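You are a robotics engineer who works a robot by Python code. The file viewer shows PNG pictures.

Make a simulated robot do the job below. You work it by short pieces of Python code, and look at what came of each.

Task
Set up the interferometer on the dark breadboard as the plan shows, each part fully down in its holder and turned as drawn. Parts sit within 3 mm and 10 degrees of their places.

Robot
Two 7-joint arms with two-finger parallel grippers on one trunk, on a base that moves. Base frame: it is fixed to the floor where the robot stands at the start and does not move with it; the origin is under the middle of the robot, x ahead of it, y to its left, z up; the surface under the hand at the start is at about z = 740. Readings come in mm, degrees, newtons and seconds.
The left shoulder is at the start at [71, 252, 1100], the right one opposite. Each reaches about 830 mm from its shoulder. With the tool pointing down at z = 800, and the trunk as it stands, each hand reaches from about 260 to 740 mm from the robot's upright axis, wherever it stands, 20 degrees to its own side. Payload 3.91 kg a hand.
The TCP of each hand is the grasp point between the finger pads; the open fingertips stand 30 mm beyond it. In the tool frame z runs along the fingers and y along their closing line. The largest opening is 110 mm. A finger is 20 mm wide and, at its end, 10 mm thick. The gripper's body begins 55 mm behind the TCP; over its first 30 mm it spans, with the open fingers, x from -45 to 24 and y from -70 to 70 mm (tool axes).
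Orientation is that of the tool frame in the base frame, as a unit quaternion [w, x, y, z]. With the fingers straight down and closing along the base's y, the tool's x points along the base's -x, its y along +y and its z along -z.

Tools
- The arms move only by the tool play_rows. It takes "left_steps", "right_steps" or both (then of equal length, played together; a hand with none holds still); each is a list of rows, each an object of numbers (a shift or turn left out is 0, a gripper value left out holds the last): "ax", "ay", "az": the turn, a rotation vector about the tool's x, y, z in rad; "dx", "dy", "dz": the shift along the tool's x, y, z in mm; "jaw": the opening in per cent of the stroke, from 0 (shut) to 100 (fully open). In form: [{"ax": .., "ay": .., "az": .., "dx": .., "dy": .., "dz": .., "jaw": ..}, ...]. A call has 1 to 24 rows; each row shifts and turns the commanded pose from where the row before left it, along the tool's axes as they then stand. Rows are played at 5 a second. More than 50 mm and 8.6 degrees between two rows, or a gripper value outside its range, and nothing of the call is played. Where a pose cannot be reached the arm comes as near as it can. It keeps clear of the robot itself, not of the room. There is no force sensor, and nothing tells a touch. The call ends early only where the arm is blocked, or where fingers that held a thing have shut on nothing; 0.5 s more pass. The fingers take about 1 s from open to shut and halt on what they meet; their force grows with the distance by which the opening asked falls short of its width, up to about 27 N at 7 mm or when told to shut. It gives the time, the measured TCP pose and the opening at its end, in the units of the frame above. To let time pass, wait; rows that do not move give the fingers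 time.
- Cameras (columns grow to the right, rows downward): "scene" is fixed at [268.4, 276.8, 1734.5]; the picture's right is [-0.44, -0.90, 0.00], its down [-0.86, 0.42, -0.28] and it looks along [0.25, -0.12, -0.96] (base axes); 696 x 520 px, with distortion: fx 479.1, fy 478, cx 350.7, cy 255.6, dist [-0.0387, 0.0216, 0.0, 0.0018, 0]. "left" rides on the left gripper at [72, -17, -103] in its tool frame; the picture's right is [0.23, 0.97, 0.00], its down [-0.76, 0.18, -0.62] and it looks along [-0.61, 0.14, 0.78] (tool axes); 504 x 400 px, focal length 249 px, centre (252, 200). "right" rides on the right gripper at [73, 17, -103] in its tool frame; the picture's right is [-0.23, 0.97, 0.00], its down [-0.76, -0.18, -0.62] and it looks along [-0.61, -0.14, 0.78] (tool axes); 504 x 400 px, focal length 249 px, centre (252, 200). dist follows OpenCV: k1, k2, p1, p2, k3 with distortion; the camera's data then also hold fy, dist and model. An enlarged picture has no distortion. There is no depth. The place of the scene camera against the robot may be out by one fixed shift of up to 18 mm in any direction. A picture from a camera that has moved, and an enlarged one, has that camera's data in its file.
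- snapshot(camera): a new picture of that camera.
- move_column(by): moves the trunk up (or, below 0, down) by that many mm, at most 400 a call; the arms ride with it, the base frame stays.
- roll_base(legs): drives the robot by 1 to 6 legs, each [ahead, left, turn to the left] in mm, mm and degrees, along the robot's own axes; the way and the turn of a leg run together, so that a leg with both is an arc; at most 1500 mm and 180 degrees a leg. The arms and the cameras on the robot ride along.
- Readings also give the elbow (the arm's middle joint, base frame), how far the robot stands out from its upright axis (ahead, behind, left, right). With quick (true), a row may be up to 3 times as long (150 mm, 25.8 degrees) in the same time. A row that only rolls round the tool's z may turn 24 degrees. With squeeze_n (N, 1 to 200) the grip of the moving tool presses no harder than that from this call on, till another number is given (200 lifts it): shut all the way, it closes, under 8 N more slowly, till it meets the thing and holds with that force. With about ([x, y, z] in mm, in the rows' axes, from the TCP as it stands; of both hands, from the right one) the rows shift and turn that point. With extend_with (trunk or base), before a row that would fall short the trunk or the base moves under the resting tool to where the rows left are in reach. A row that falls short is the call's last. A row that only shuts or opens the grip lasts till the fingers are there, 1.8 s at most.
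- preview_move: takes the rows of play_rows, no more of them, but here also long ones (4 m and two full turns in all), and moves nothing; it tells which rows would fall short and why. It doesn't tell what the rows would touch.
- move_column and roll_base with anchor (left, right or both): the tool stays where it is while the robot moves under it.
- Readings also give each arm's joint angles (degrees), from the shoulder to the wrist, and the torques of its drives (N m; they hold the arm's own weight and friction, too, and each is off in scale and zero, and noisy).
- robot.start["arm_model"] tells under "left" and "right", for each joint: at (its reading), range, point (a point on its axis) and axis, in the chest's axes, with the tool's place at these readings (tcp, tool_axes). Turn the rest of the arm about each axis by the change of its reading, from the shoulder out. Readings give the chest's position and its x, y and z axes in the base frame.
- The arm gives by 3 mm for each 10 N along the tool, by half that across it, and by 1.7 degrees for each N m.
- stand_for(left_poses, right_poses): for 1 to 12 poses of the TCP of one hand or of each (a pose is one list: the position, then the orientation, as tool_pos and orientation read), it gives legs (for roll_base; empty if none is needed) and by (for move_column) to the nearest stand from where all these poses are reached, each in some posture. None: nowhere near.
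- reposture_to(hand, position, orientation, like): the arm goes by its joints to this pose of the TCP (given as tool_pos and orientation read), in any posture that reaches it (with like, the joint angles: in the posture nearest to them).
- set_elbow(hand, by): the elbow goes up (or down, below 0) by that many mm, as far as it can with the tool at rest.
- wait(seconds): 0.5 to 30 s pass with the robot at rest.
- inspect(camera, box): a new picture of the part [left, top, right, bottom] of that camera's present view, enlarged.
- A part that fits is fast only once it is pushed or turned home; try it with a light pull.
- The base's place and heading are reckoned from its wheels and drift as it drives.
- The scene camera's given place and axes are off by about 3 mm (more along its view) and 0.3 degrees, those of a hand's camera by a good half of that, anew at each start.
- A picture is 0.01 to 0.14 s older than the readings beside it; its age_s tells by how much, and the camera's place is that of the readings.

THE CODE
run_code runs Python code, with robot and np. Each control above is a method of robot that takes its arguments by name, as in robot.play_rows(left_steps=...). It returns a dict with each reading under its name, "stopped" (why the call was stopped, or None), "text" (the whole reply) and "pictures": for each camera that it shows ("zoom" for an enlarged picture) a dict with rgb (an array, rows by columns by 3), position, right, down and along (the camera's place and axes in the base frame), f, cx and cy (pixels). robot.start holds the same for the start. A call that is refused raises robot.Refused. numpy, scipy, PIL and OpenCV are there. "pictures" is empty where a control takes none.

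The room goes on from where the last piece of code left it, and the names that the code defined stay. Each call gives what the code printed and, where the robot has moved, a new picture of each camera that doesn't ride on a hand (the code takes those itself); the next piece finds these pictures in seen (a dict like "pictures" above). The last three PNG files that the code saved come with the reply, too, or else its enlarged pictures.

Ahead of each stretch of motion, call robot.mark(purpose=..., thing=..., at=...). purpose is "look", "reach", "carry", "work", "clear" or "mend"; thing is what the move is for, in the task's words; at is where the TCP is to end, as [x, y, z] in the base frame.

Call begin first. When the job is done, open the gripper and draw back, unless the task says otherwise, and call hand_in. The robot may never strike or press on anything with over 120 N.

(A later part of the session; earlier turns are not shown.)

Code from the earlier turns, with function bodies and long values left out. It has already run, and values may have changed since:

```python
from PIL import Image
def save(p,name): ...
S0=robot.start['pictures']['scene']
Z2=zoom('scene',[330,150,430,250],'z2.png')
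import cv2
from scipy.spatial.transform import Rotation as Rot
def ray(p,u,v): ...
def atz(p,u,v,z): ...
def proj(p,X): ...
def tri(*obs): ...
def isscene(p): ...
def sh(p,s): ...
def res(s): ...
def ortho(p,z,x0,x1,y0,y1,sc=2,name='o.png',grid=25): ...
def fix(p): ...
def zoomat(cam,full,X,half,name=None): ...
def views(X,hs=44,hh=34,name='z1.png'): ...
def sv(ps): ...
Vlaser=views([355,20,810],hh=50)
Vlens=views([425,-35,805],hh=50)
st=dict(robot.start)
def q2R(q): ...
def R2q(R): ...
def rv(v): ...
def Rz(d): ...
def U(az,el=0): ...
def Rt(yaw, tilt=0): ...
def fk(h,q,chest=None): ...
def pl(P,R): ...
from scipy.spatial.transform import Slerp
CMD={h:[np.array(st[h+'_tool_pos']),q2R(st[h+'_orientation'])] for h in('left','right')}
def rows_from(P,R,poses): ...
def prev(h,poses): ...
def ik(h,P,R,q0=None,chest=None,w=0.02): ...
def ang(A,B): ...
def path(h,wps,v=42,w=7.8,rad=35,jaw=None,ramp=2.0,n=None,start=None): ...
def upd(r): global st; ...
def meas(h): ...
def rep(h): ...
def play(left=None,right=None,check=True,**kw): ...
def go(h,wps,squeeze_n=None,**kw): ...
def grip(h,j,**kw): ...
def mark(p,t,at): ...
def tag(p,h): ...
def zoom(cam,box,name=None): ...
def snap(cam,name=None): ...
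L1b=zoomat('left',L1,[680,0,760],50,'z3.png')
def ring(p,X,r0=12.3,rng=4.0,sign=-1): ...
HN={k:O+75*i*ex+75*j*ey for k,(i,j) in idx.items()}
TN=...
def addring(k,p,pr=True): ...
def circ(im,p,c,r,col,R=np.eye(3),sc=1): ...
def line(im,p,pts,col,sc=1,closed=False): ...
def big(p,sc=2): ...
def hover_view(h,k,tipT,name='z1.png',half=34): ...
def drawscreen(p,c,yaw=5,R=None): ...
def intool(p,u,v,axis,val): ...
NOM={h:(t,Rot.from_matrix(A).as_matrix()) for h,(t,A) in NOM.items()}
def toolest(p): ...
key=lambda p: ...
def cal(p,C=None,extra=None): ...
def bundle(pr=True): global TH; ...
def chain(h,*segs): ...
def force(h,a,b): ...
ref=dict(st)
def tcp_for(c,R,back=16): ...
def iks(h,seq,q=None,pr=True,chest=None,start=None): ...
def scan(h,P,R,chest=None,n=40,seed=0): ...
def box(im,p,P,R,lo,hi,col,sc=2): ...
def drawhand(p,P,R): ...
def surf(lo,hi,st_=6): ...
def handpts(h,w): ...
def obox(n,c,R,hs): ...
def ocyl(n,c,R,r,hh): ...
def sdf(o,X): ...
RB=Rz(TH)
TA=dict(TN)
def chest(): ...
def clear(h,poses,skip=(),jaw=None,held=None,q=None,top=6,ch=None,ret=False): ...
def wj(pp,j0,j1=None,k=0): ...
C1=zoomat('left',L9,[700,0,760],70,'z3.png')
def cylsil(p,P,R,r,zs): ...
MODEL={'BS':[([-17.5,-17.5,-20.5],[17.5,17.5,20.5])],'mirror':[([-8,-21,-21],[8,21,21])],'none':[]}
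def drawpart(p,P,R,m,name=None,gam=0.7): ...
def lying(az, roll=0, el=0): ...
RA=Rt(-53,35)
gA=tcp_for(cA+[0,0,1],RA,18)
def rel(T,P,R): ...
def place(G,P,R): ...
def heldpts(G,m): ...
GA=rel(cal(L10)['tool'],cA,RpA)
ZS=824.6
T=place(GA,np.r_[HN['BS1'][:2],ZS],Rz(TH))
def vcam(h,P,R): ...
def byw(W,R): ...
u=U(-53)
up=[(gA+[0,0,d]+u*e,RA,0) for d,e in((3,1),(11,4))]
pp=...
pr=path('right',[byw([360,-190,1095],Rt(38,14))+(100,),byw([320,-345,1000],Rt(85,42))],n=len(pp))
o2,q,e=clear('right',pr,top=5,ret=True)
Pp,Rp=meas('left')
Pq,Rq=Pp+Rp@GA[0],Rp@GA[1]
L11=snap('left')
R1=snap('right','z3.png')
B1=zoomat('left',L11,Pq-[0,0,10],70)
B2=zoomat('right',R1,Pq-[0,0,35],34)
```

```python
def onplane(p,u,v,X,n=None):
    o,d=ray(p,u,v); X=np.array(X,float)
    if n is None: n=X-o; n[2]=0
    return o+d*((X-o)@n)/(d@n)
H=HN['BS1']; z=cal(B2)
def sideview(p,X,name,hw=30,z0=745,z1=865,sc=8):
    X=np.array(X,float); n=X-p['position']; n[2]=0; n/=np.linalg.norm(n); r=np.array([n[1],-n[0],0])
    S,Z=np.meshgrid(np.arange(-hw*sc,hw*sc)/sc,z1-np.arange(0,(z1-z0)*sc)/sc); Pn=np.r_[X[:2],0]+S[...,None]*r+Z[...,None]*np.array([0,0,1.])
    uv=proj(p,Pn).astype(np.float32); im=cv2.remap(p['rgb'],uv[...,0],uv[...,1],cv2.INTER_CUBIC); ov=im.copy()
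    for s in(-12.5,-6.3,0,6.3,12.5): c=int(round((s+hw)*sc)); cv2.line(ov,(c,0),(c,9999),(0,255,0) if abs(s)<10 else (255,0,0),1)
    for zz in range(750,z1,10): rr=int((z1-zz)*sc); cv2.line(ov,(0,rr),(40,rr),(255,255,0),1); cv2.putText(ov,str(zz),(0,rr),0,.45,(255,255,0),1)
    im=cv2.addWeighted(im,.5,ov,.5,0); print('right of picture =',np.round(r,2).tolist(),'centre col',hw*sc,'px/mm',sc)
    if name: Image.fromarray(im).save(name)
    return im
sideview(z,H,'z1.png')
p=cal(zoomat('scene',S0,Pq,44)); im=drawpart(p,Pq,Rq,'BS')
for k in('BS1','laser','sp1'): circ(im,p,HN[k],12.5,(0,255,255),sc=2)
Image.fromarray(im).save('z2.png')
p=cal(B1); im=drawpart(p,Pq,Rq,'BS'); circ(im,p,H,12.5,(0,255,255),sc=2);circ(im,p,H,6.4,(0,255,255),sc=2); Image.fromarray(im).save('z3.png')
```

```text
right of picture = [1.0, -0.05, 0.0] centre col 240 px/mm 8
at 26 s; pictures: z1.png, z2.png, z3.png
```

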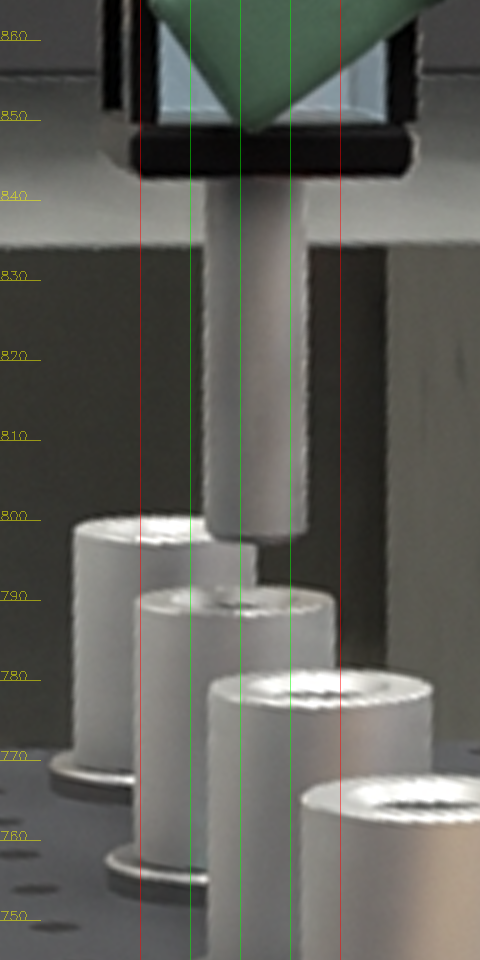

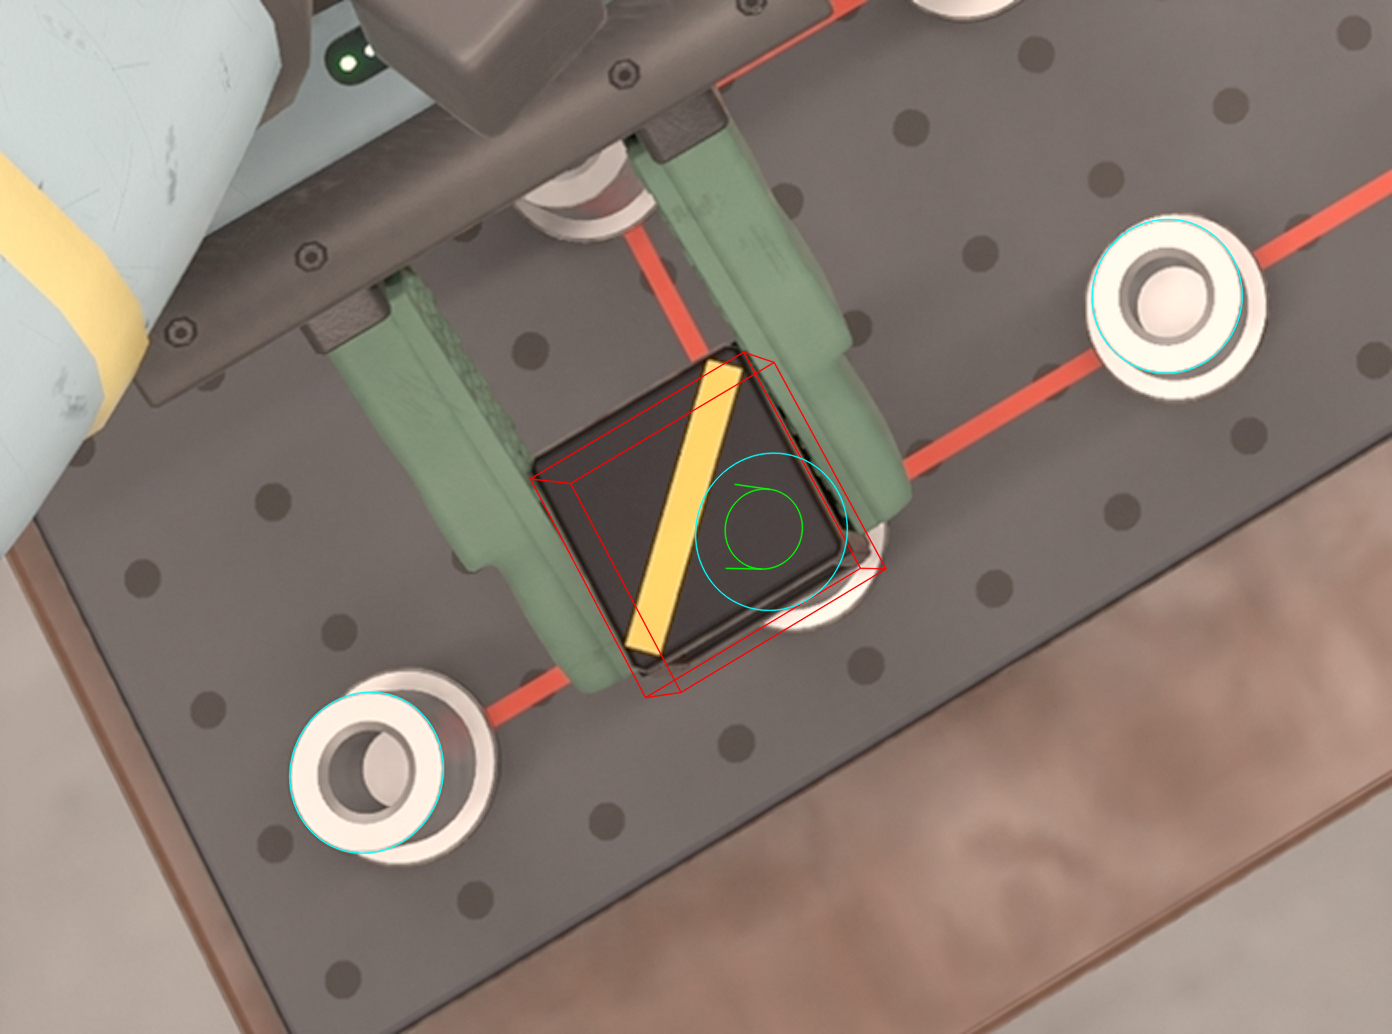

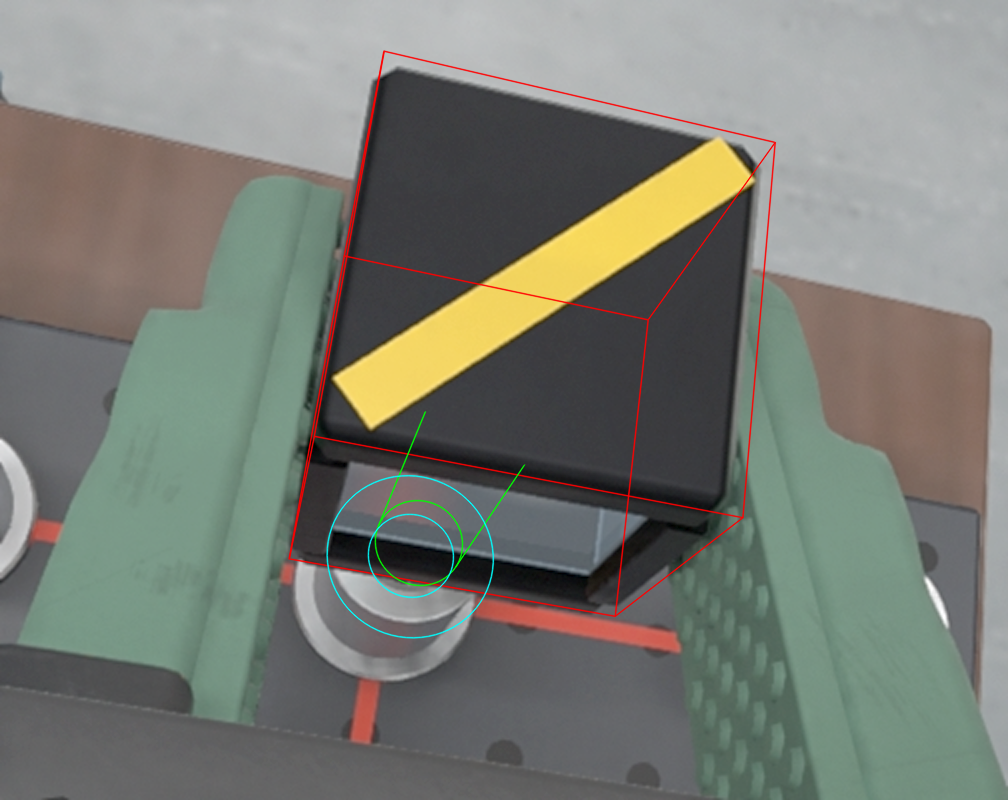

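```python
def insert(h,dxy,gap,R=None,press=2.5,pivot=None):
    global ref
    ref=dict(st); P0,R0=CMD[h]; P0=P0+np.r_[dxy,0]
    if R is not None:
        P0=P0+(R-np.eye(3))@(CMD[h][0]-pivot); R0=R@R0
    tot=gap+31.4+press; ds=[gap*0.35,gap-1.5,gap+2,gap+6,gap+12,gap+19,gap+26,tot-2,tot]
    play(**{h:[(P0-[0,0,d],R0,0) for d in ds]}); print('force',force(h,ref,st),'sank',round(ref[h+'_tool_pos'][2]-st[h+'_tool_pos'][2],1),'expected',gap+31.4)
mark('carry','splitter',T[0]+[-2.5,-.6,0])
insert('left',[-2.5,-0.6],8)
z=cal(zoomat('right',R1,H+[0,0,20],34)); sideview(z,H,'z1.png');
```

```text
left t 28.0 pos [351.7 376.3 836.2] err [0.9 0.2 2.2] rot err [0.  0.1 0.1] jaw 35.7 
  q [127.5, 56.2, -128.1, 94.0, -54.9, 103.2, -145.4] tq [13.19, -1.45, 3.91, -1.02, 0.01, -0.41, -0.12] elbow [275.2, 513.8, 1105.8] chest [54.0, 0.4, 1108.7]  
force [0.7 0.9 8.3] sank 39.1 expected 39.4
right of picture = [1.0, -0.05, 0.0] centre col 240 px/mm 8
at 28 s; pictures: scene, z1.png
```

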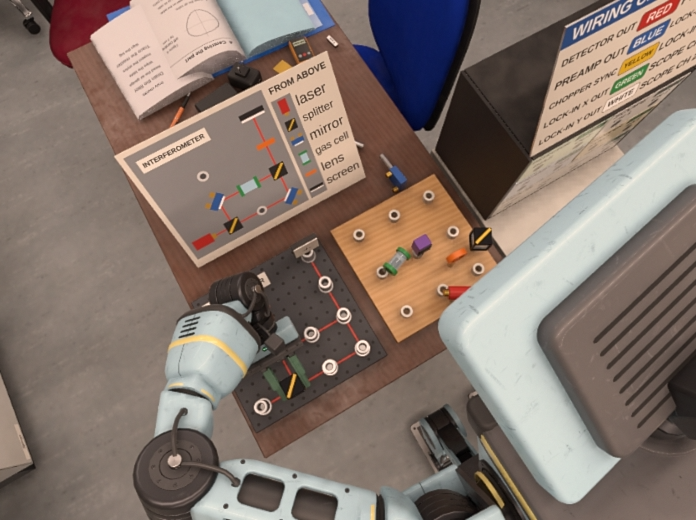

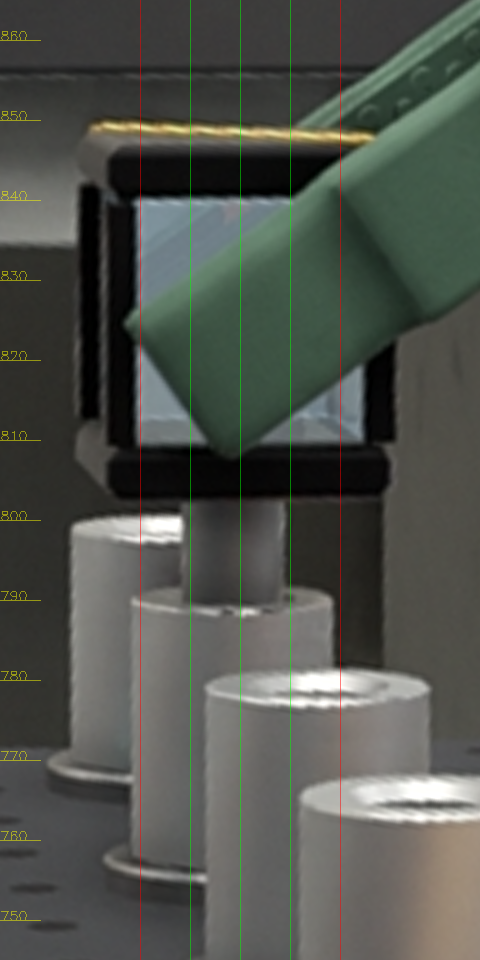

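```python
obox('BS1',np.r_[HN['BS1'][:2],825],RB,[18,18,22])
Bs=cal(zoomat('scene',S0,[675,0,765],43)); b=cal(L1b); a=cal(Z2)
print(tri((a,427,82),(b,153,201)),tri((a,397,99),(b,221,207)),tri((a,486,154),(b,111,45)),tri((a,455,174),(b,188,55)))
print('knobs',tri((a,384,134),(b,279,178)),tri((a,417,210),(b,308,33)))
print('post end',tri((a,357,27),(b,238,297),(cal(C1),268,217)))
MODEL['mirror']=[([-8,-22,-22],[8,22,22]),('x',10,13),([-20,9,-19],[-8,19,-9]),([-20,-19,9],[-8,-9,19])]
cB=np.array([650,-5,762]); RpB=lying(9,-90); print(RpB)
drawpart(b,cB,RpB,'mirror','z1.png'); im=drawpart(Bs,cB,RpB,'mirror'); Image.fromarray(im[250:800,450:950]).resize((1000,1100)).save('z2.png'); drawpart(cal(C1),cB,RpB,'mirror','z3.png');
```

```text
(array([668.4, -10.7, 784. ]), array([0.1, 0.1])) (array([669.2,   2.7, 778.6]), array([0.1, 0.1])) (array([629.3, -18.6, 781.1]), array([0.2, 0.2])) (array([627.7,  -3.4, 778.5]), array([0.2, 0.2]))
knobs (array([659.5,  14. , 772.9]), array([0.6, 0.6])) (array([633. ,   9. , 742.5]), array([0.6, 0.6]))
post end (array([714.8,  -1.6, 761.4]), array([0.9, 0.5, 0.5]))
[[ 0.2  0.  -1. ]
 [-1.   0.  -0.2]
 [ 0.   1.   0. ]]
at 28 s; pictures: z1.png, z2.png, z3.png
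```

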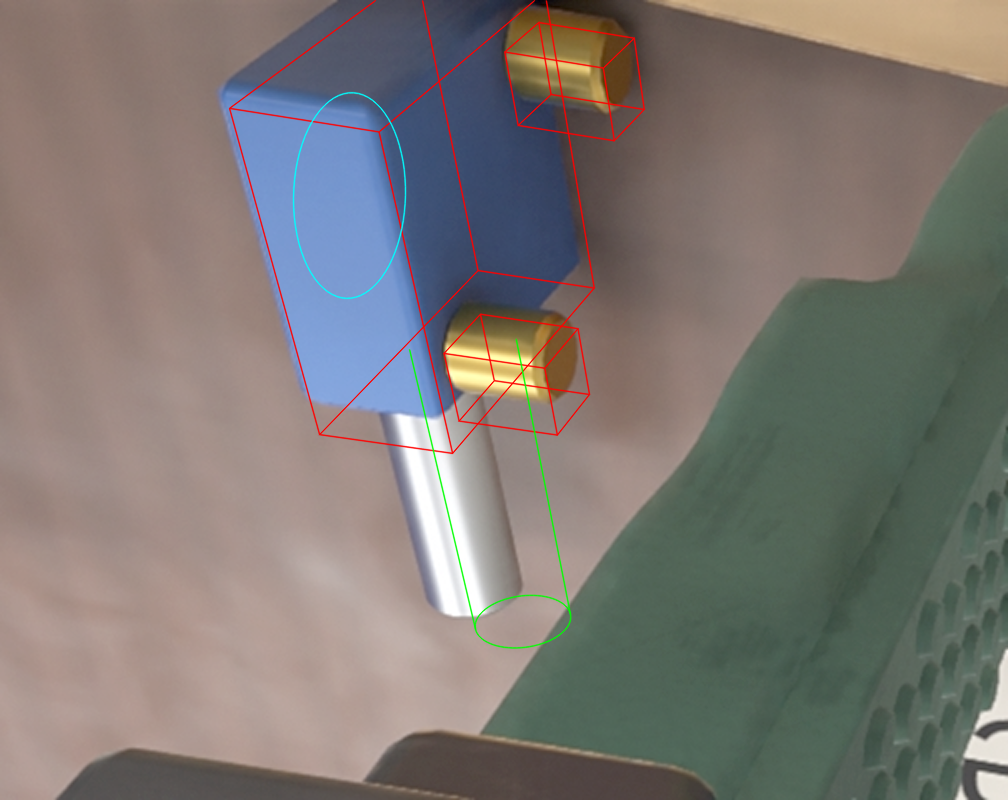

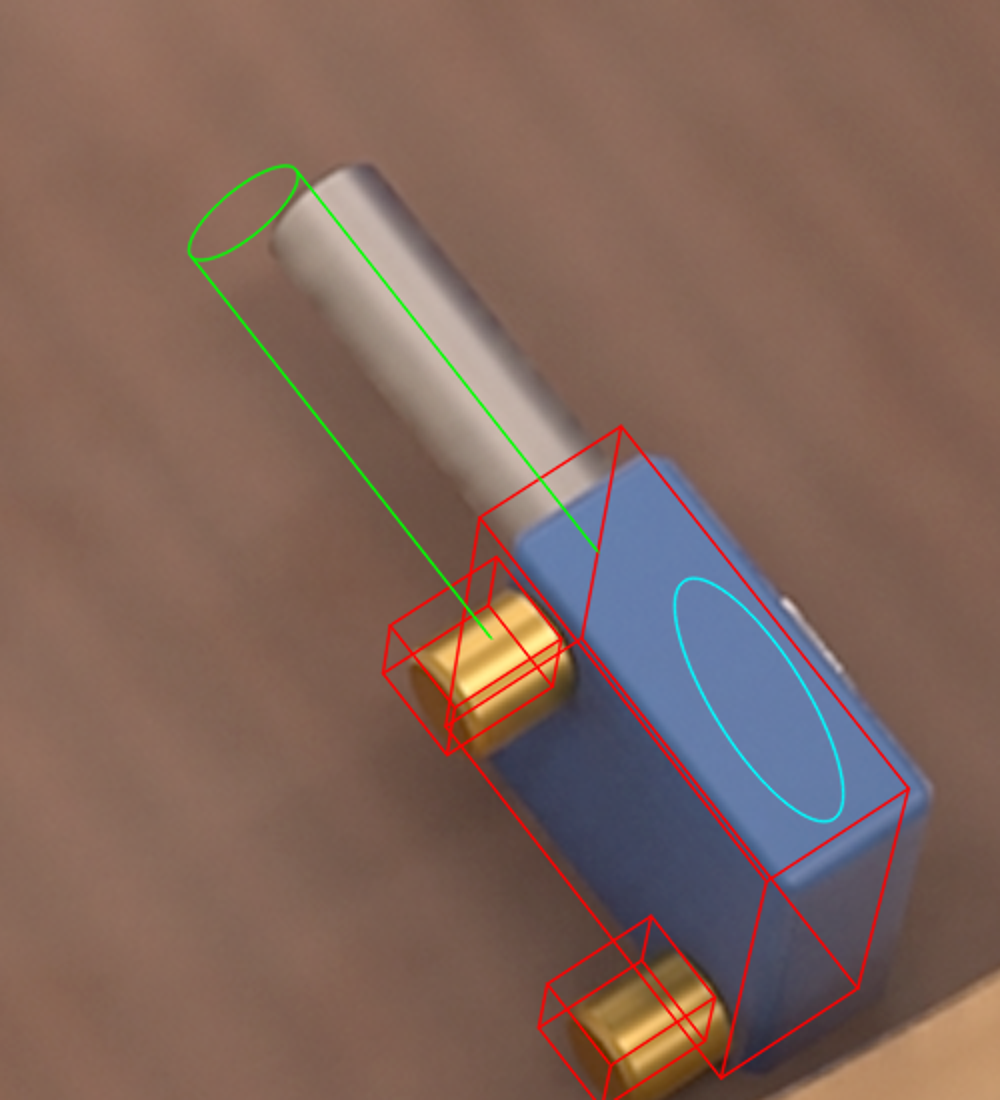

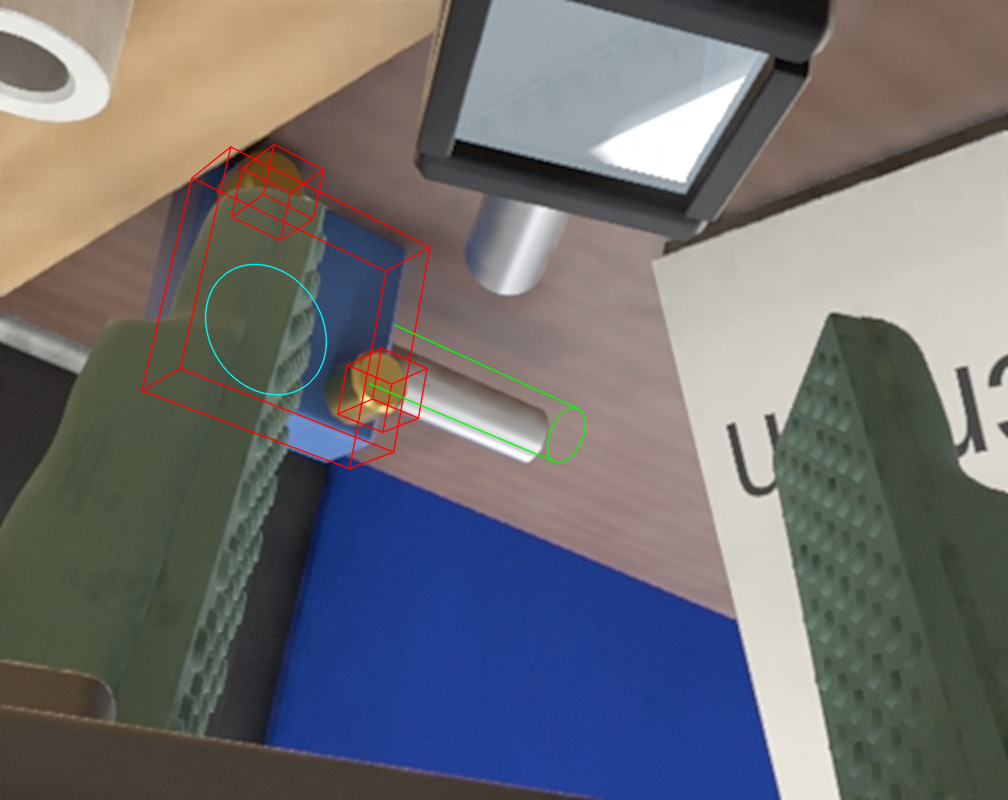

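```python
MODEL['mirror']=[([-12,-21,-21],[4,21,21]),('x',7,14),([-25,9.5,-18.5],[-12,18.5,-9.5]),([-25,-18.5,9.5],[-12,-9.5,18.5])]
cB=np.array([648.3,-10.5,761]); RpB=lying(8.5,-90)
drawpart(b,cB,RpB,'mirror','z1.png'); im=drawpart(Bs,cB,RpB,'mirror'); Image.fromarray(im[250:800,450:950]).resize((1000,1100)).save('z2.png')
for yaw,t in((8.5,45),(188.5,-45)):
    R=Rt(yaw,t); g=tcp_for(cB+RpB@[-2.5,0,0],R,20); G=rel((g,R),cB,RpB)
    base=[(CMD['left'][0]+[30,0,70],CMD['left'][1]),([500,200,950],Rt(yaw/2,0)),(g+[0,0,80],R),(g,R),(g+[0,0,130],R)]
    print('PICK',yaw,t,prev('left',base)['text']); qs=iks('left',base,pr=False); clear('left',[(g,R)],jaw=35,q=qs[-2])
    for k,az in(('M1',TH+45),('M2',TH+225)):
        Tm=place(G,np.r_[HN[k][:2],ZS],Rz(az)); mid=Slerp([0,1],Rot.from_matrix([R,Tm[1]]))(.5).as_matrix()
        seq=[((g+Tm[0])/2+[0,0,150],mid),(Tm[0]+[0,0,50],Tm[1]),Tm]
        print(' ',k,prev('left',base+seq)['text']); q=iks('left',seq,qs[-1],start=list(base[-1]))[-1]; clear('left',[Tm],jaw=35,q=q)
```

```text
PICK 8.5 45 every row is in reach
clear: [('cam', 'TMR', 4, 0), ('finger', 'table', 7, 0), ('finger', 'tray', 15, 0), ('cam', 'tray', 16, 0), ('cam', 'BS', 20, 0), ('finger', 'TFR', 26, 0)] ikerr 0.0 q [ 119.6   -3.5 -126.1   73.8 -131.8   61.4  -68.3]
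  M1 left hand would fall short: row 7, 8 (row 7: joint 4 at its end (1 is at the shoulder); short by 105.0 mm and 37.0 degrees; the last pose is in reach with the trunk moved by 50.0 mm; with extend_with the robot looks for a place from which the rows are in reach)
   [485.5 111.7 956.9] [ 135.1   38.9 -102.3  126.2 -111.2   72.   -13.6] 0.0 0.0 elb [ 340.7  438.5 1165.6]
   [337.  233.5 888.7] [  92.1   90.7  -84.8  144.  -111.2   31.1   12.8] 48.5 48.5 elb [  95.1  585.5 1089.3]
   [337.  233.5 838.7] [  76.1   87.6  -82.7  144.  -143.8   27.2   34.6] 31.0 31.0 elb [ 105.6  583.6 1071.2]
clear: [('finger', 'HM1', 23, 0), ('body', 'BS1', 30, 0), ('finger', 'Hsp1', 48, 0), ('finger', 'HBS2', 51, 0), ('finger', 'board', 58, 0), ('body', 'Hsp1', 61, 0)] ikerr 31.0 q [  71.1   87.5  -77.6  144.  -143.5   27.4   34.3]
  M2 every row is in reach
   [529.4 182.1 956.9] [ 142.    31.4 -112.    98.8  -79.8   85.2 -133.1] 0.0 0.0 elb [ 352.2  402.2 1200.5]
   [424.8 374.3 888.7] [ 129.3   48.3 -116.2   98.6  -80.4  114.8 -172. ] 0.0 0.0 elb [ 311.6  483.1 1125.2]
   [424.8 374.3 838.7] [ 119.8   47.8 -111.7   95.8  -86.3  113.  -172. ] 0.0 0.0 elb [ 315.4  480.3 1087.5]
clear: [('finger', 'HM2', 23, 0), ('finger', 'BS1', 29, 0), ('finger', 'Hsp2', 47, 0), ('finger', 'Hcell', 48, 0), ('finger', 'HBS1', 51, 0), ('finger', 'board', 58, 0)] ikerr 0.0 q [ 119.6   47.9 -111.3   95.8  -86.5  113.2 -172. ]
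PICK 188.5 -45 every row is in reach
clear: [('finger', 'table', 7, 0), ('body', 'TFR', 11, 0), ('body', 'TFM', 12, 0), ('finger', 'tray', 15, 0), ('finger', 'TFR', 26, 0), ('wrist', 'purple', 27, 0)] ikerr 0.0 q [ 124.1   -7.3 -134.    73.8 -126.3   56.5  116.4]
  M1 left hand would fall short: row 7, 8 (row 7: joint 4, 7 at its end (1 is at the shoulder); short by 104.0 mm and 37.0 degrees; the last pose is in reach with the trunk moved by 50.0 mm; with extend_with the robot looks for a place from which the rows are in reach)
   [485.5 111.7 956.9] [ 145.1   36.3 -113.3  126.2 -108.6   63.7  169.7] 0.0 0.0 elb [ 333.7  427.4 1209.2]
   [337.  233.5 888.7] [  17.7   42.2   12.1  144.  -110.1   79.8  171.5] 48.6 48.6 elb [ 49.1 480.7 855.9]
   [337.  233.5 838.7] [   6.2   43.2    7.4  144.  -121.5   66.   169. ] 31.0 31.0 elb [  2.4 483.1 867.1]
clear: [('finger', 'HM1', 23, 0), ('body', 'BS1', 44, 0), ('finger', 'Hsp1', 48, 0), ('finger', 'HBS2', 51, 0), ('finger', 'board', 58, 0), ('finger', 'table', 70, 0)] ikerr 31.0 q [   5.4   47.9    5.9  144.  -121.7   61.7  172. ]
  M2 every row is in reach
   [529.4 182.1 956.9] [ 147.4   29.2 -119.6   98.8  -75.2   79.7   45.7] 0.0 0.0 elb [ 347.2  391.8 1225.6]
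   [424.8 374.3 888.7] [ 141.1   42.5 -134.2   98.6  -72.7  104.2    5.3] 0.0 0.0 elb [ 321.3  461.2 1173.5]
   [424.8 374.3 838.7] [ 135.    40.6 -135.1   95.8  -75.2   99.2    5.7] 0.0 0.0 elb [ 334.   453.1 1147.5]
clear: [('cam', 'screen', 14, 0), ('finger', 'HM2', 23, 0), ('finger', 'BS1', 29, 0), ('finger', 'Hsp2', 47, 0), ('finger', 'Hcell', 48, 0), ('finger', 'HBS1', 51, 0)] ikerr 0.0 q [ 135.    40.6 -135.1   95.8  -75.2   99.2    5.7]
at 28 s; pictures: scene, z1.png, z2.png
```

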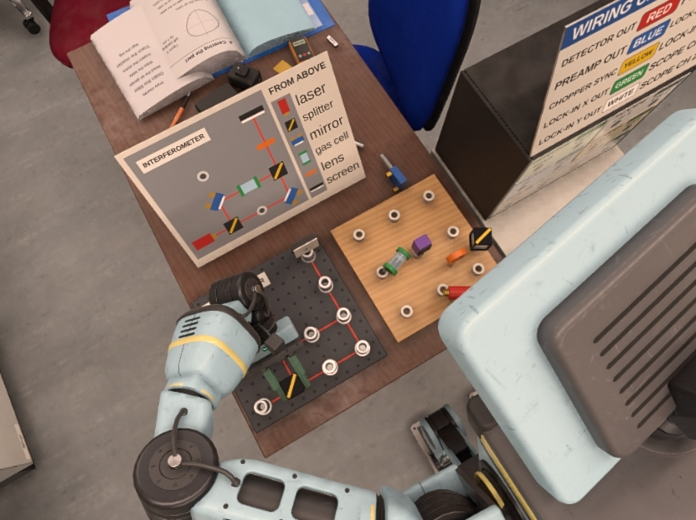

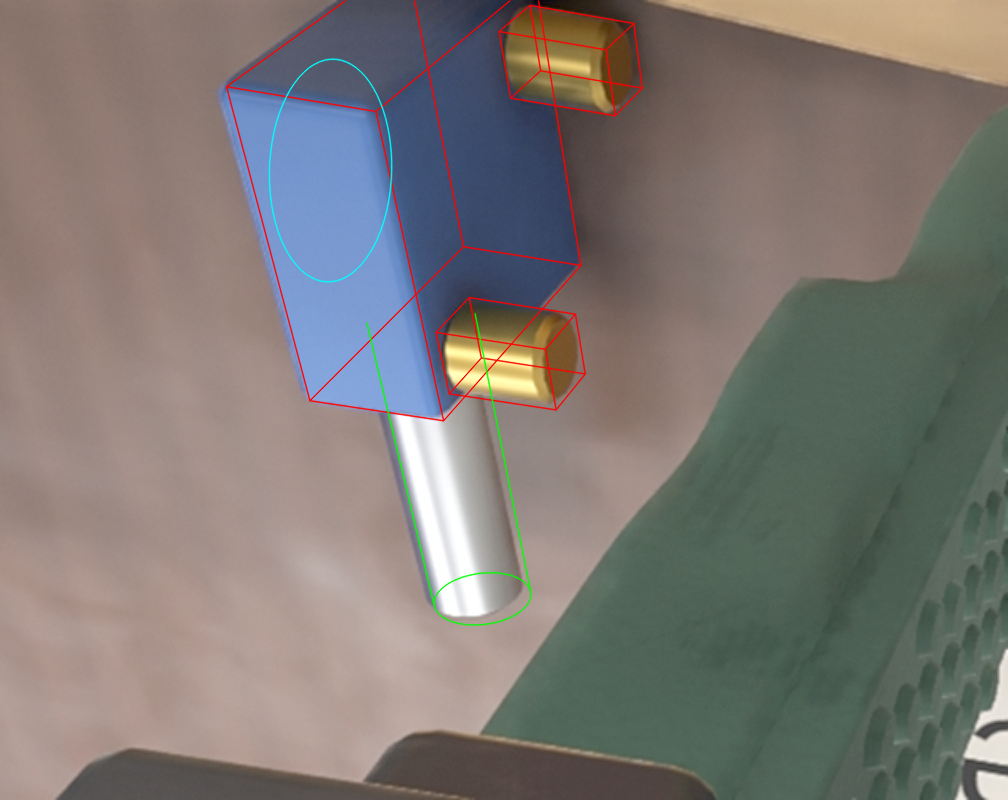

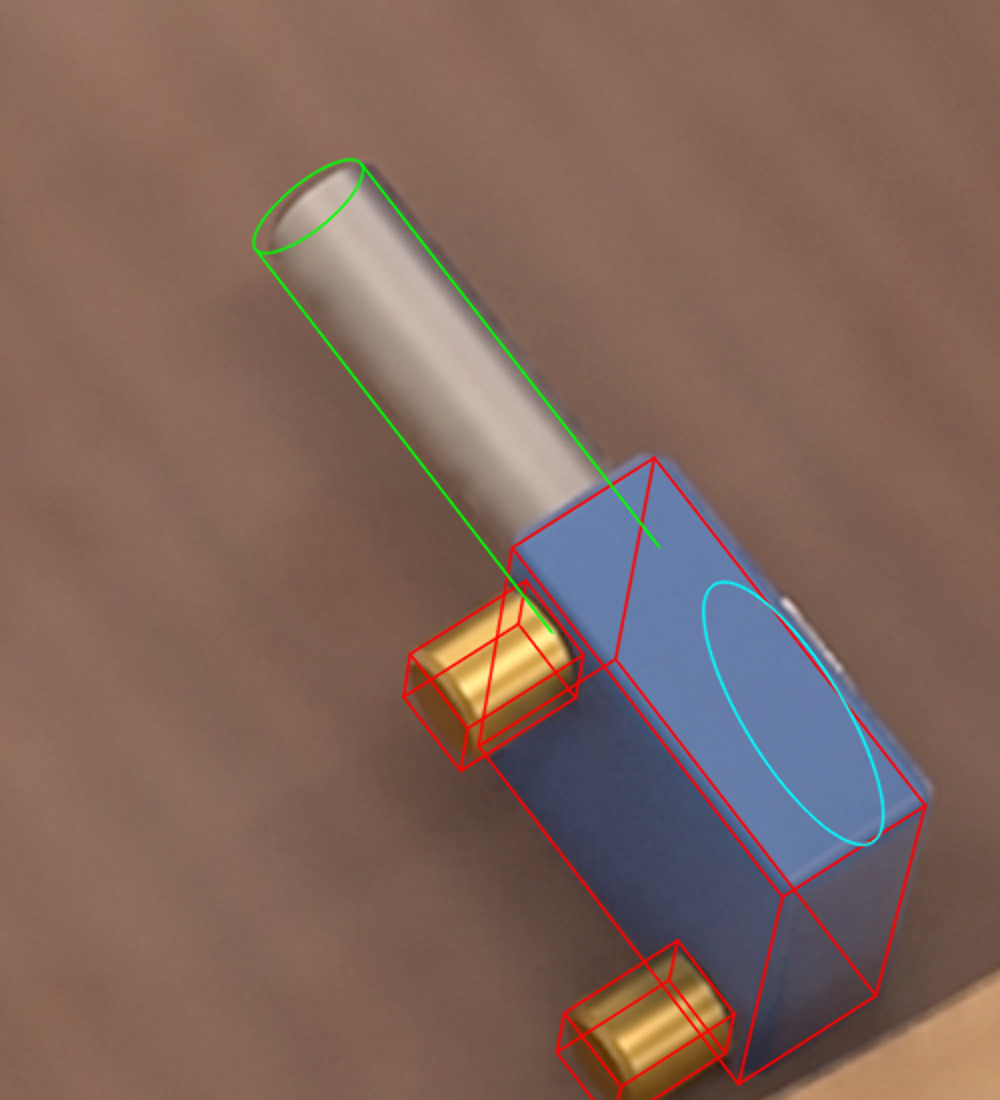

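```python
MODEL['mirror']=[([-13,-21,-21],[3,21,21]),('x',7,16),([-25,9.5,-18.5],[-13,18.5,-9.5]),([-25,-18.5,9.5],[-13,-9.5,18.5])]
cB=np.array([648.5,-11.6,761.2]); RpB=lying(8.5,-90); obox('mirB',cB+RpB@[-9,0,0],RpB,[16,21,21]); ocyl('mirBp',cB+RpB@[0,0,-44],RpB,6.3,24)
R2=snap('right')
for k in['NR','MR']: addring(k,zoomat('right',R2,TN[k],34))
for k in['laser','sp1','cell','lens']: addring(k,zoomat('scene',S0,HN[k],43))
Rs=zoomat('right',R2,[400,-25,800],52,'z3.png')
MODEL['laser']=[([-23,-13,-13],[23,13,13]),('x',-23,13),('x',23,13),('x',33,6)]
MODEL['lens']=[([-6,-22,-22],[6,22,22]),('x',-6,22),('x',6,22)]
MODEL['cell']=[([-25,-16,-16],[25,16,16]),('x',-25,16),('x',25,16)]
a,b,c=[cal(p) for p in Vlaser]
print('nozzle',tri((a,275,239),(b,210,229)),'rear',tri((c,161,213),(cal(B2),107,67)))
print('post base',atz(b,238,113,752),atz(c,200,152,752))
cL=np.array([361.5,14.5,820]); RpL=Rz(65)
drawpart(b,cL,RpL,'laser','z1.png'); drawpart(c,cL,RpL,'laser','z2.png'); drawpart(cal(Rs),cL,RpL,'laser','z3.png');
```

```text
NR right [387.8 -63.9 771.2] d [-1.6 -1.4] 11.34 0.437 False
MR right [486.1 -53.4 771.2] d [1.9 1.5] 9.44 0.434 False
laser scene [330.5 449.1 788. ] d [-1.3 -1.4] 12.27 0.039 True
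sp1 scene [342.6 300.3 788. ] d [-1.  -0.6] 12.5 0.214 False
cell scene [416.9 305.9 788. ] d [-1.5 -0.9] 12.27 0.042 True
lens scene [497.4 237.1 788. ] d [-1.5 -0.8] 12.26 0.049 True
nozzle (array([371.9,  41.4, 819. ]), array([0.3, 0.3])) rear (array([346.2,  -8.6, 822.4]), array([0.3, 0.3]))
post base [358.5  14.  752. ] [360.   15.6 752. ]
at 28 s; pictures: z1.png, z2.png, z3.png
```

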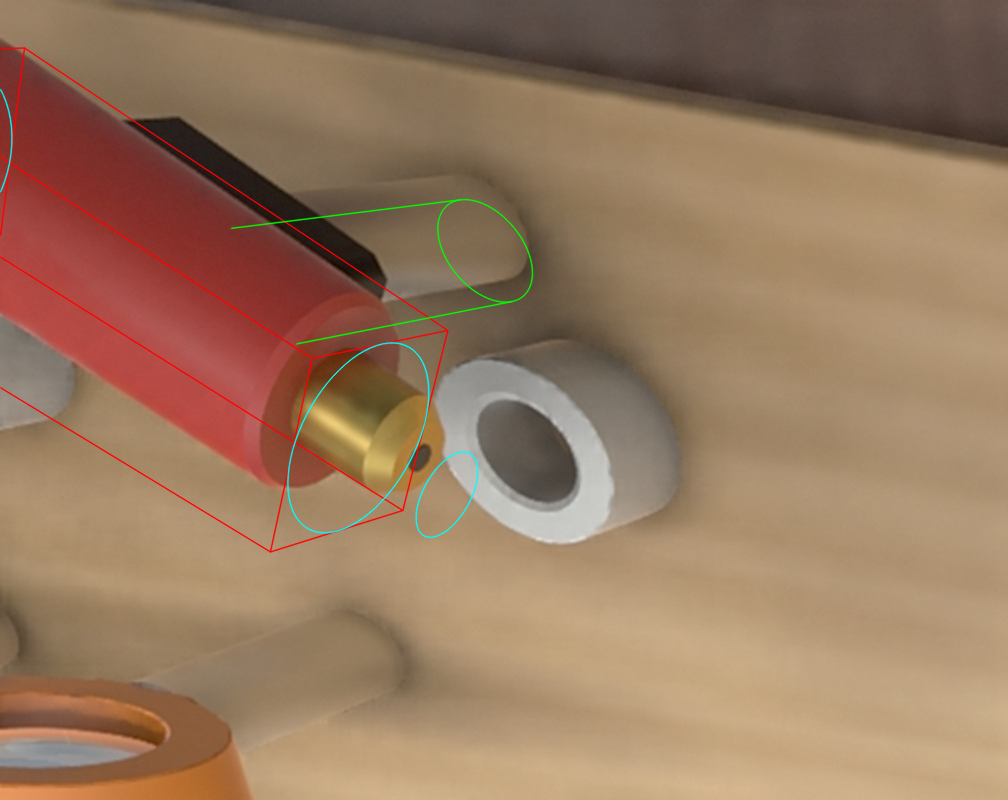

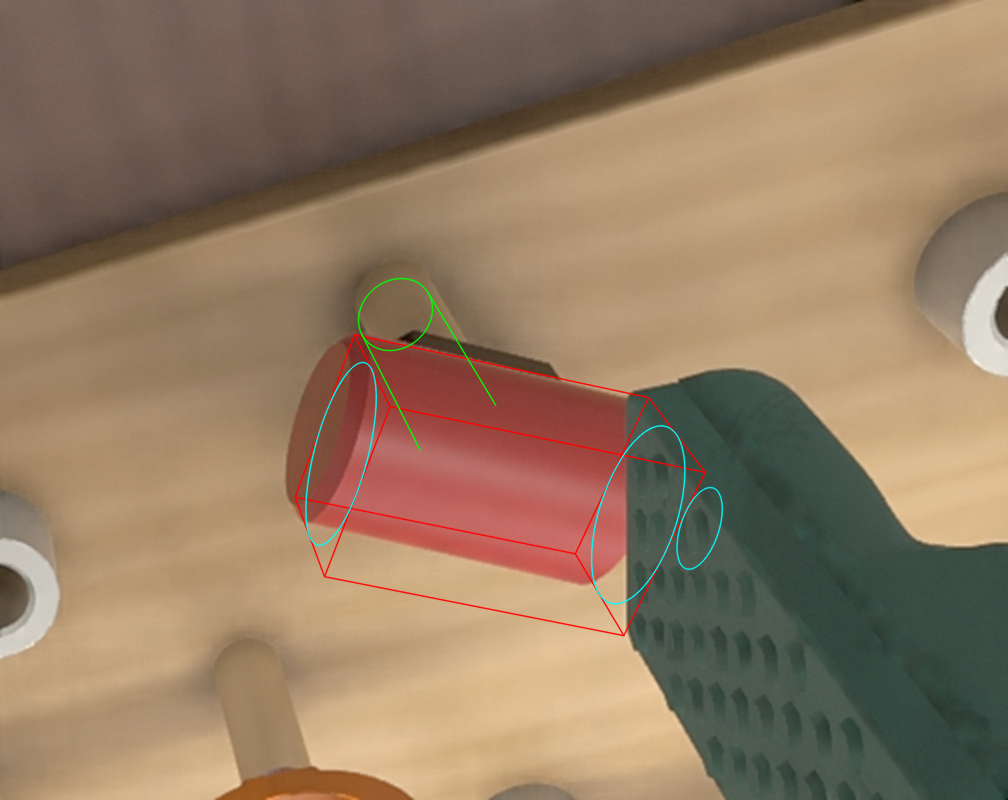

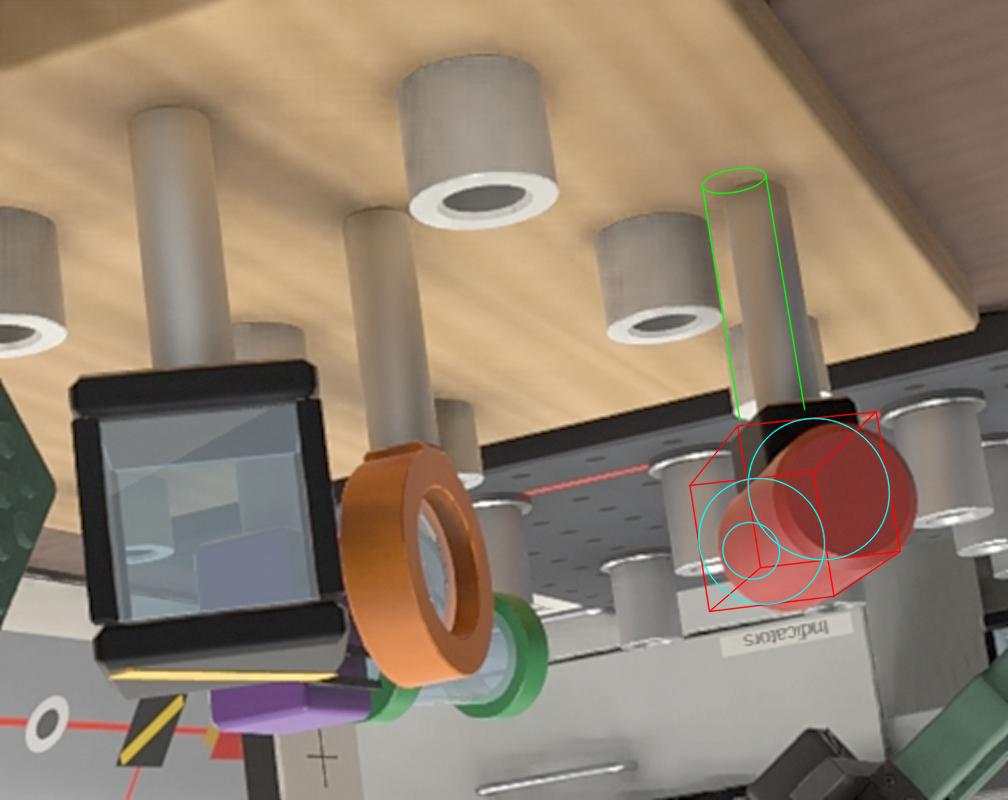

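```python
MODEL['laser']=[([-25,-13,-13],[21,13,13]),('x',-24,13),('x',20,13),('x',31,4)]
MODEL['BS']=[([-17.5,-17.5,-22],[17.5,17.5,21])]
PARTS={'laser':[np.array([357.9,13.8,820]),Rz(63),'laser'],'BS':[np.array([435.6,-79.6,820]),Rz(-26),'BS'],'lens':[np.array([427,-19,820.]),Rz(4),'lens'],'cell':[np.array([468.5,93.2,820]),Rz(114),'cell']}
def drawall(p,name,parts=None,crop=None):
    im=np.clip(255*(big(p)/255.)**.7,0,255).astype(np.uint8); base=im.copy()
    for k,(P,R,m) in (parts or PARTS).items():
        j=drawpart(p,P,R,m); d=(j!=base).any(2); im[d]=j[d]
    Image.fromarray(im).save(name)
drawall(cal(Rs),'z1.png'); drawall(cal(Vlens[2]),'z2.png'); St=cal(zoomat('scene',S0,[420,5,810],52)); drawall(St,'z3.png')
```

```text
at 28 s; pictures: z1.png, z2.png, z3.png
```

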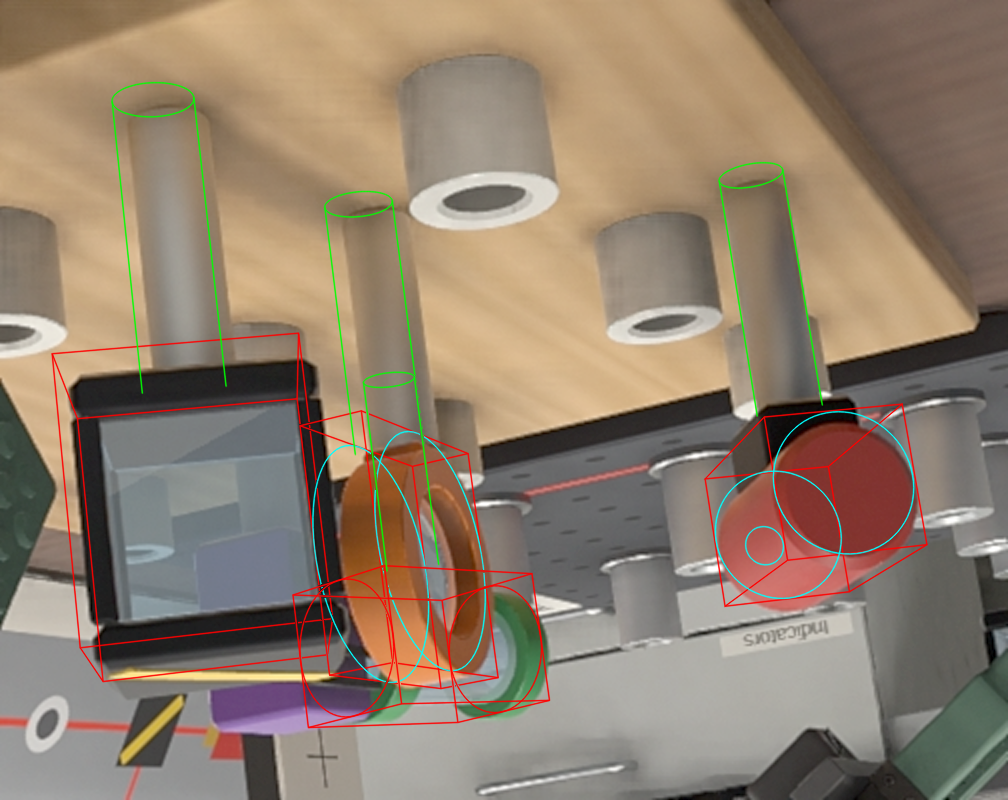

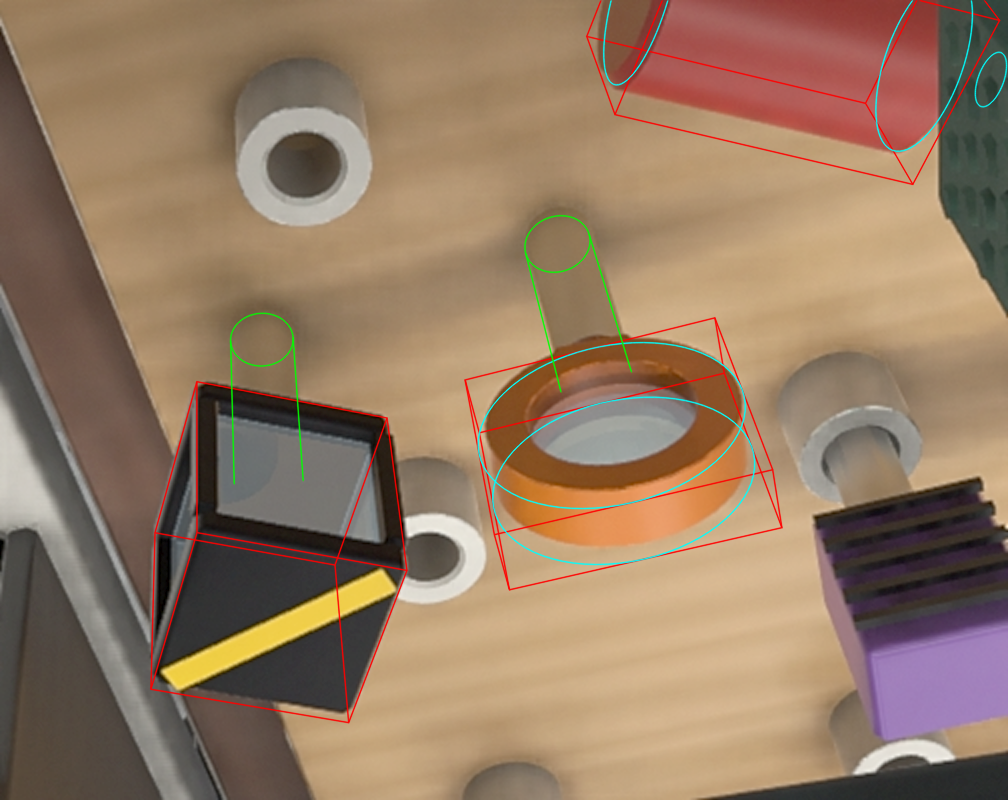

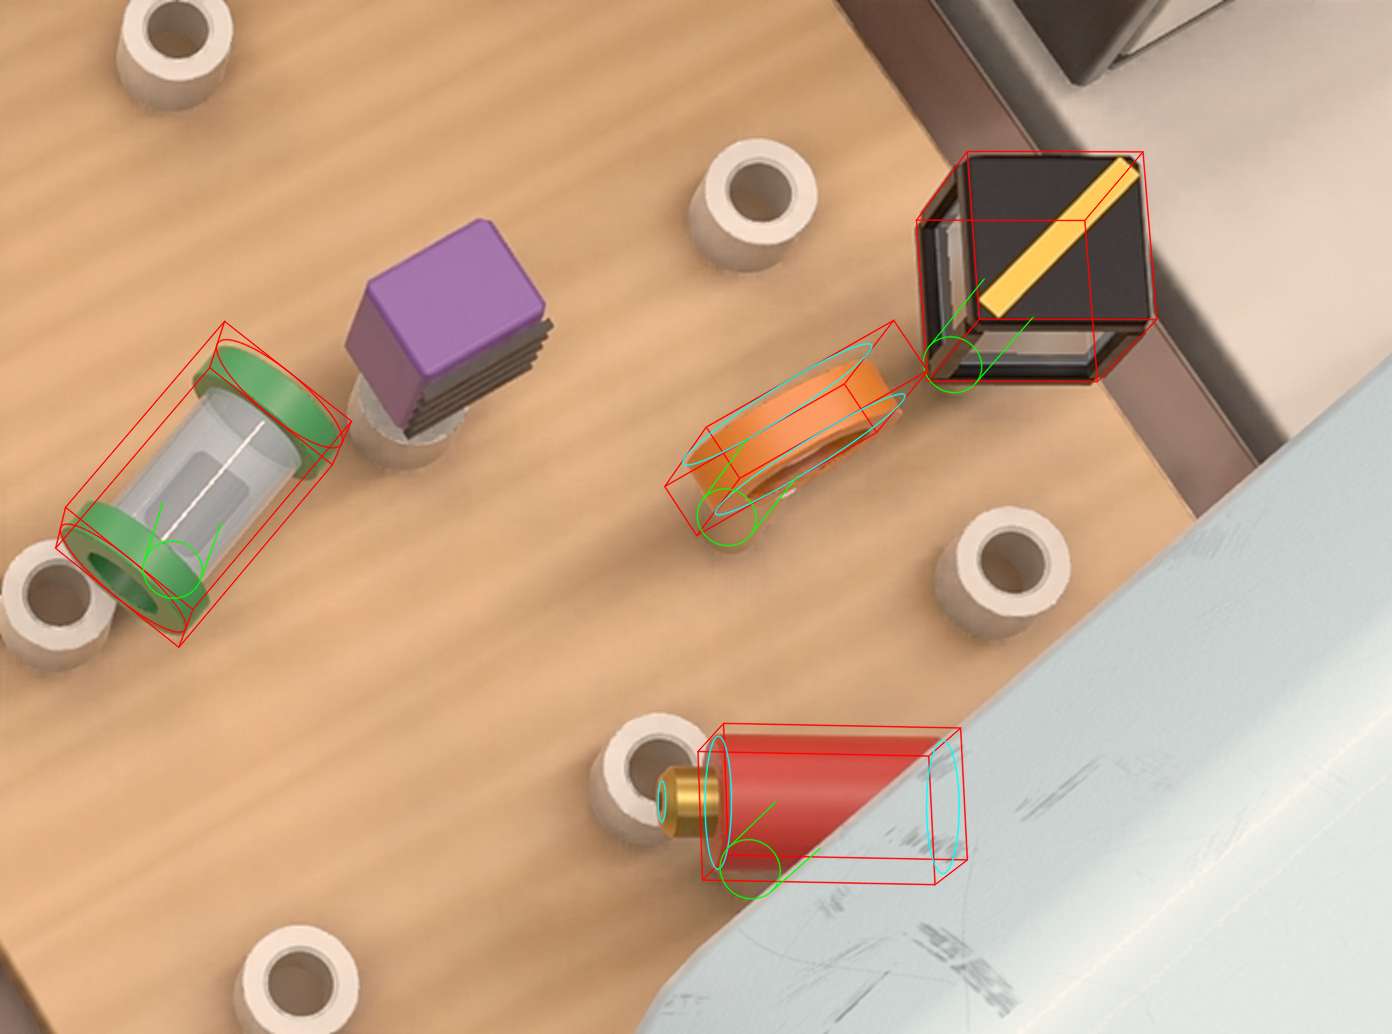

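```python
PARTS['lens'][0]=np.array([424.8,-18.7,820]); PARTS['BS'][0]=np.array([434.8,-79.3,820]); PARTS['cell'][0]=np.array([468,92.6,820])
MODEL['lens']=[([-5.5,-21,-21],[5.5,21,21]),('x',-5.5,21),('x',5.5,21)]; MODEL['cell']=[([-24,-15,-15],[24,15,15]),('x',-24,15),('x',24,15)]
HS={'laser':[31,13,13],'BS':[18,18,22],'lens':[6,21,21],'cell':[24,15,15]}
for k in HS: obox(k,PARTS[k][0],PARTS[k][1],HS[k])
def release(h,thing,j,up=2.5):
    P,R=CMD[h]; mark('clear',thing,P+[0,0,60]); play(**{h:[(P+[0,0,up],R,0),(P+[0,0,up],R,j)]},check=False)
P0,R0_=CMD['left']; gL=np.r_[PARTS['laser'][0][:2],835]
pp=wj(path('left',[(P0+[25,2,60],R0_,25),([390,200,930],Rt(30,-22),100),(gL+[0,0,85],Rt(63),30),(gL+[0,0,45],Rt(63))],start=[P0+[0,0,2.5],R0_]),50,44,5)
clear('left',pp+[(gL,Rt(63),44)],top=8); t=prev('left',pp+[(gL,Rt(63))])['text']; print(len(pp),t); assert 'every' in t
release('left','splitter',50)
mark('reach','laser',gL)
play(left=pp)
def pre(k,half=70):
    P,R,m=PARTS[k]; F=snap('left','z3.png'); z=cal(zoomat('left',F,P-[0,0,15],half)); im=drawpart(z,P,R,m)
    for t in TA: circ(im,z,TA[t],12,(255,255,0),sc=2) if (TA[t]-z['position'])@z['along']>50 else 0
    Image.fromarray(im).save('z1.png'); return F,z
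L12,z12=pre('laser')
```

```text
clear: [('finger', 'BS1', 6, 0), ('finger', 'laser', 9, 15), ('finger', 'lens', 22, 15), ('finger', 'TNM', 34, 15), ('finger', 'HBS1', 35, 0), ('finger', 'Hsp1', 42, 0), ('finger', 'Hlaser', 43, 0), ('body', 'lens', 49, 15)] ikerr 0.0 q [ 145.4    3.2 -127.1  118.3  -80.    48.1  -14.3]
15 every row is in reach
left t 28.7 pos [351.8 376.2 836.1] err [ 1.   0.1 -0.4] rot err [-0.1  0.3  0.2] jaw 49.8 
  q [127.5, 56.2, -128.1, 94.0, -54.9, 103.3, -145.3] tq [15.52, -0.5, 4.31, -0.42, 0.4, 0.51, -0.03] elbow [278.1, 515.4, 1105.6] chest [54.2, 0.6, 1108.6]  
left t 32.2 pos [358.1  12.  878.7] err [ 0.2 -1.8 -1.3] rot err [-0.1 -0.1  0.2] jaw 43.5 
  q [146.1, 8.1, -120.2, 119.6, -77.1, 55.7, -16.4] tq [15.11, 2.22, 4.01, -2.51, -0.03, -0.15, -0.13] elbow [376.1, 272.1, 1236.2] chest [52.0, -0.0, 1111.2]
at 32 s; pictures: scene, z3.png, z1.png
```

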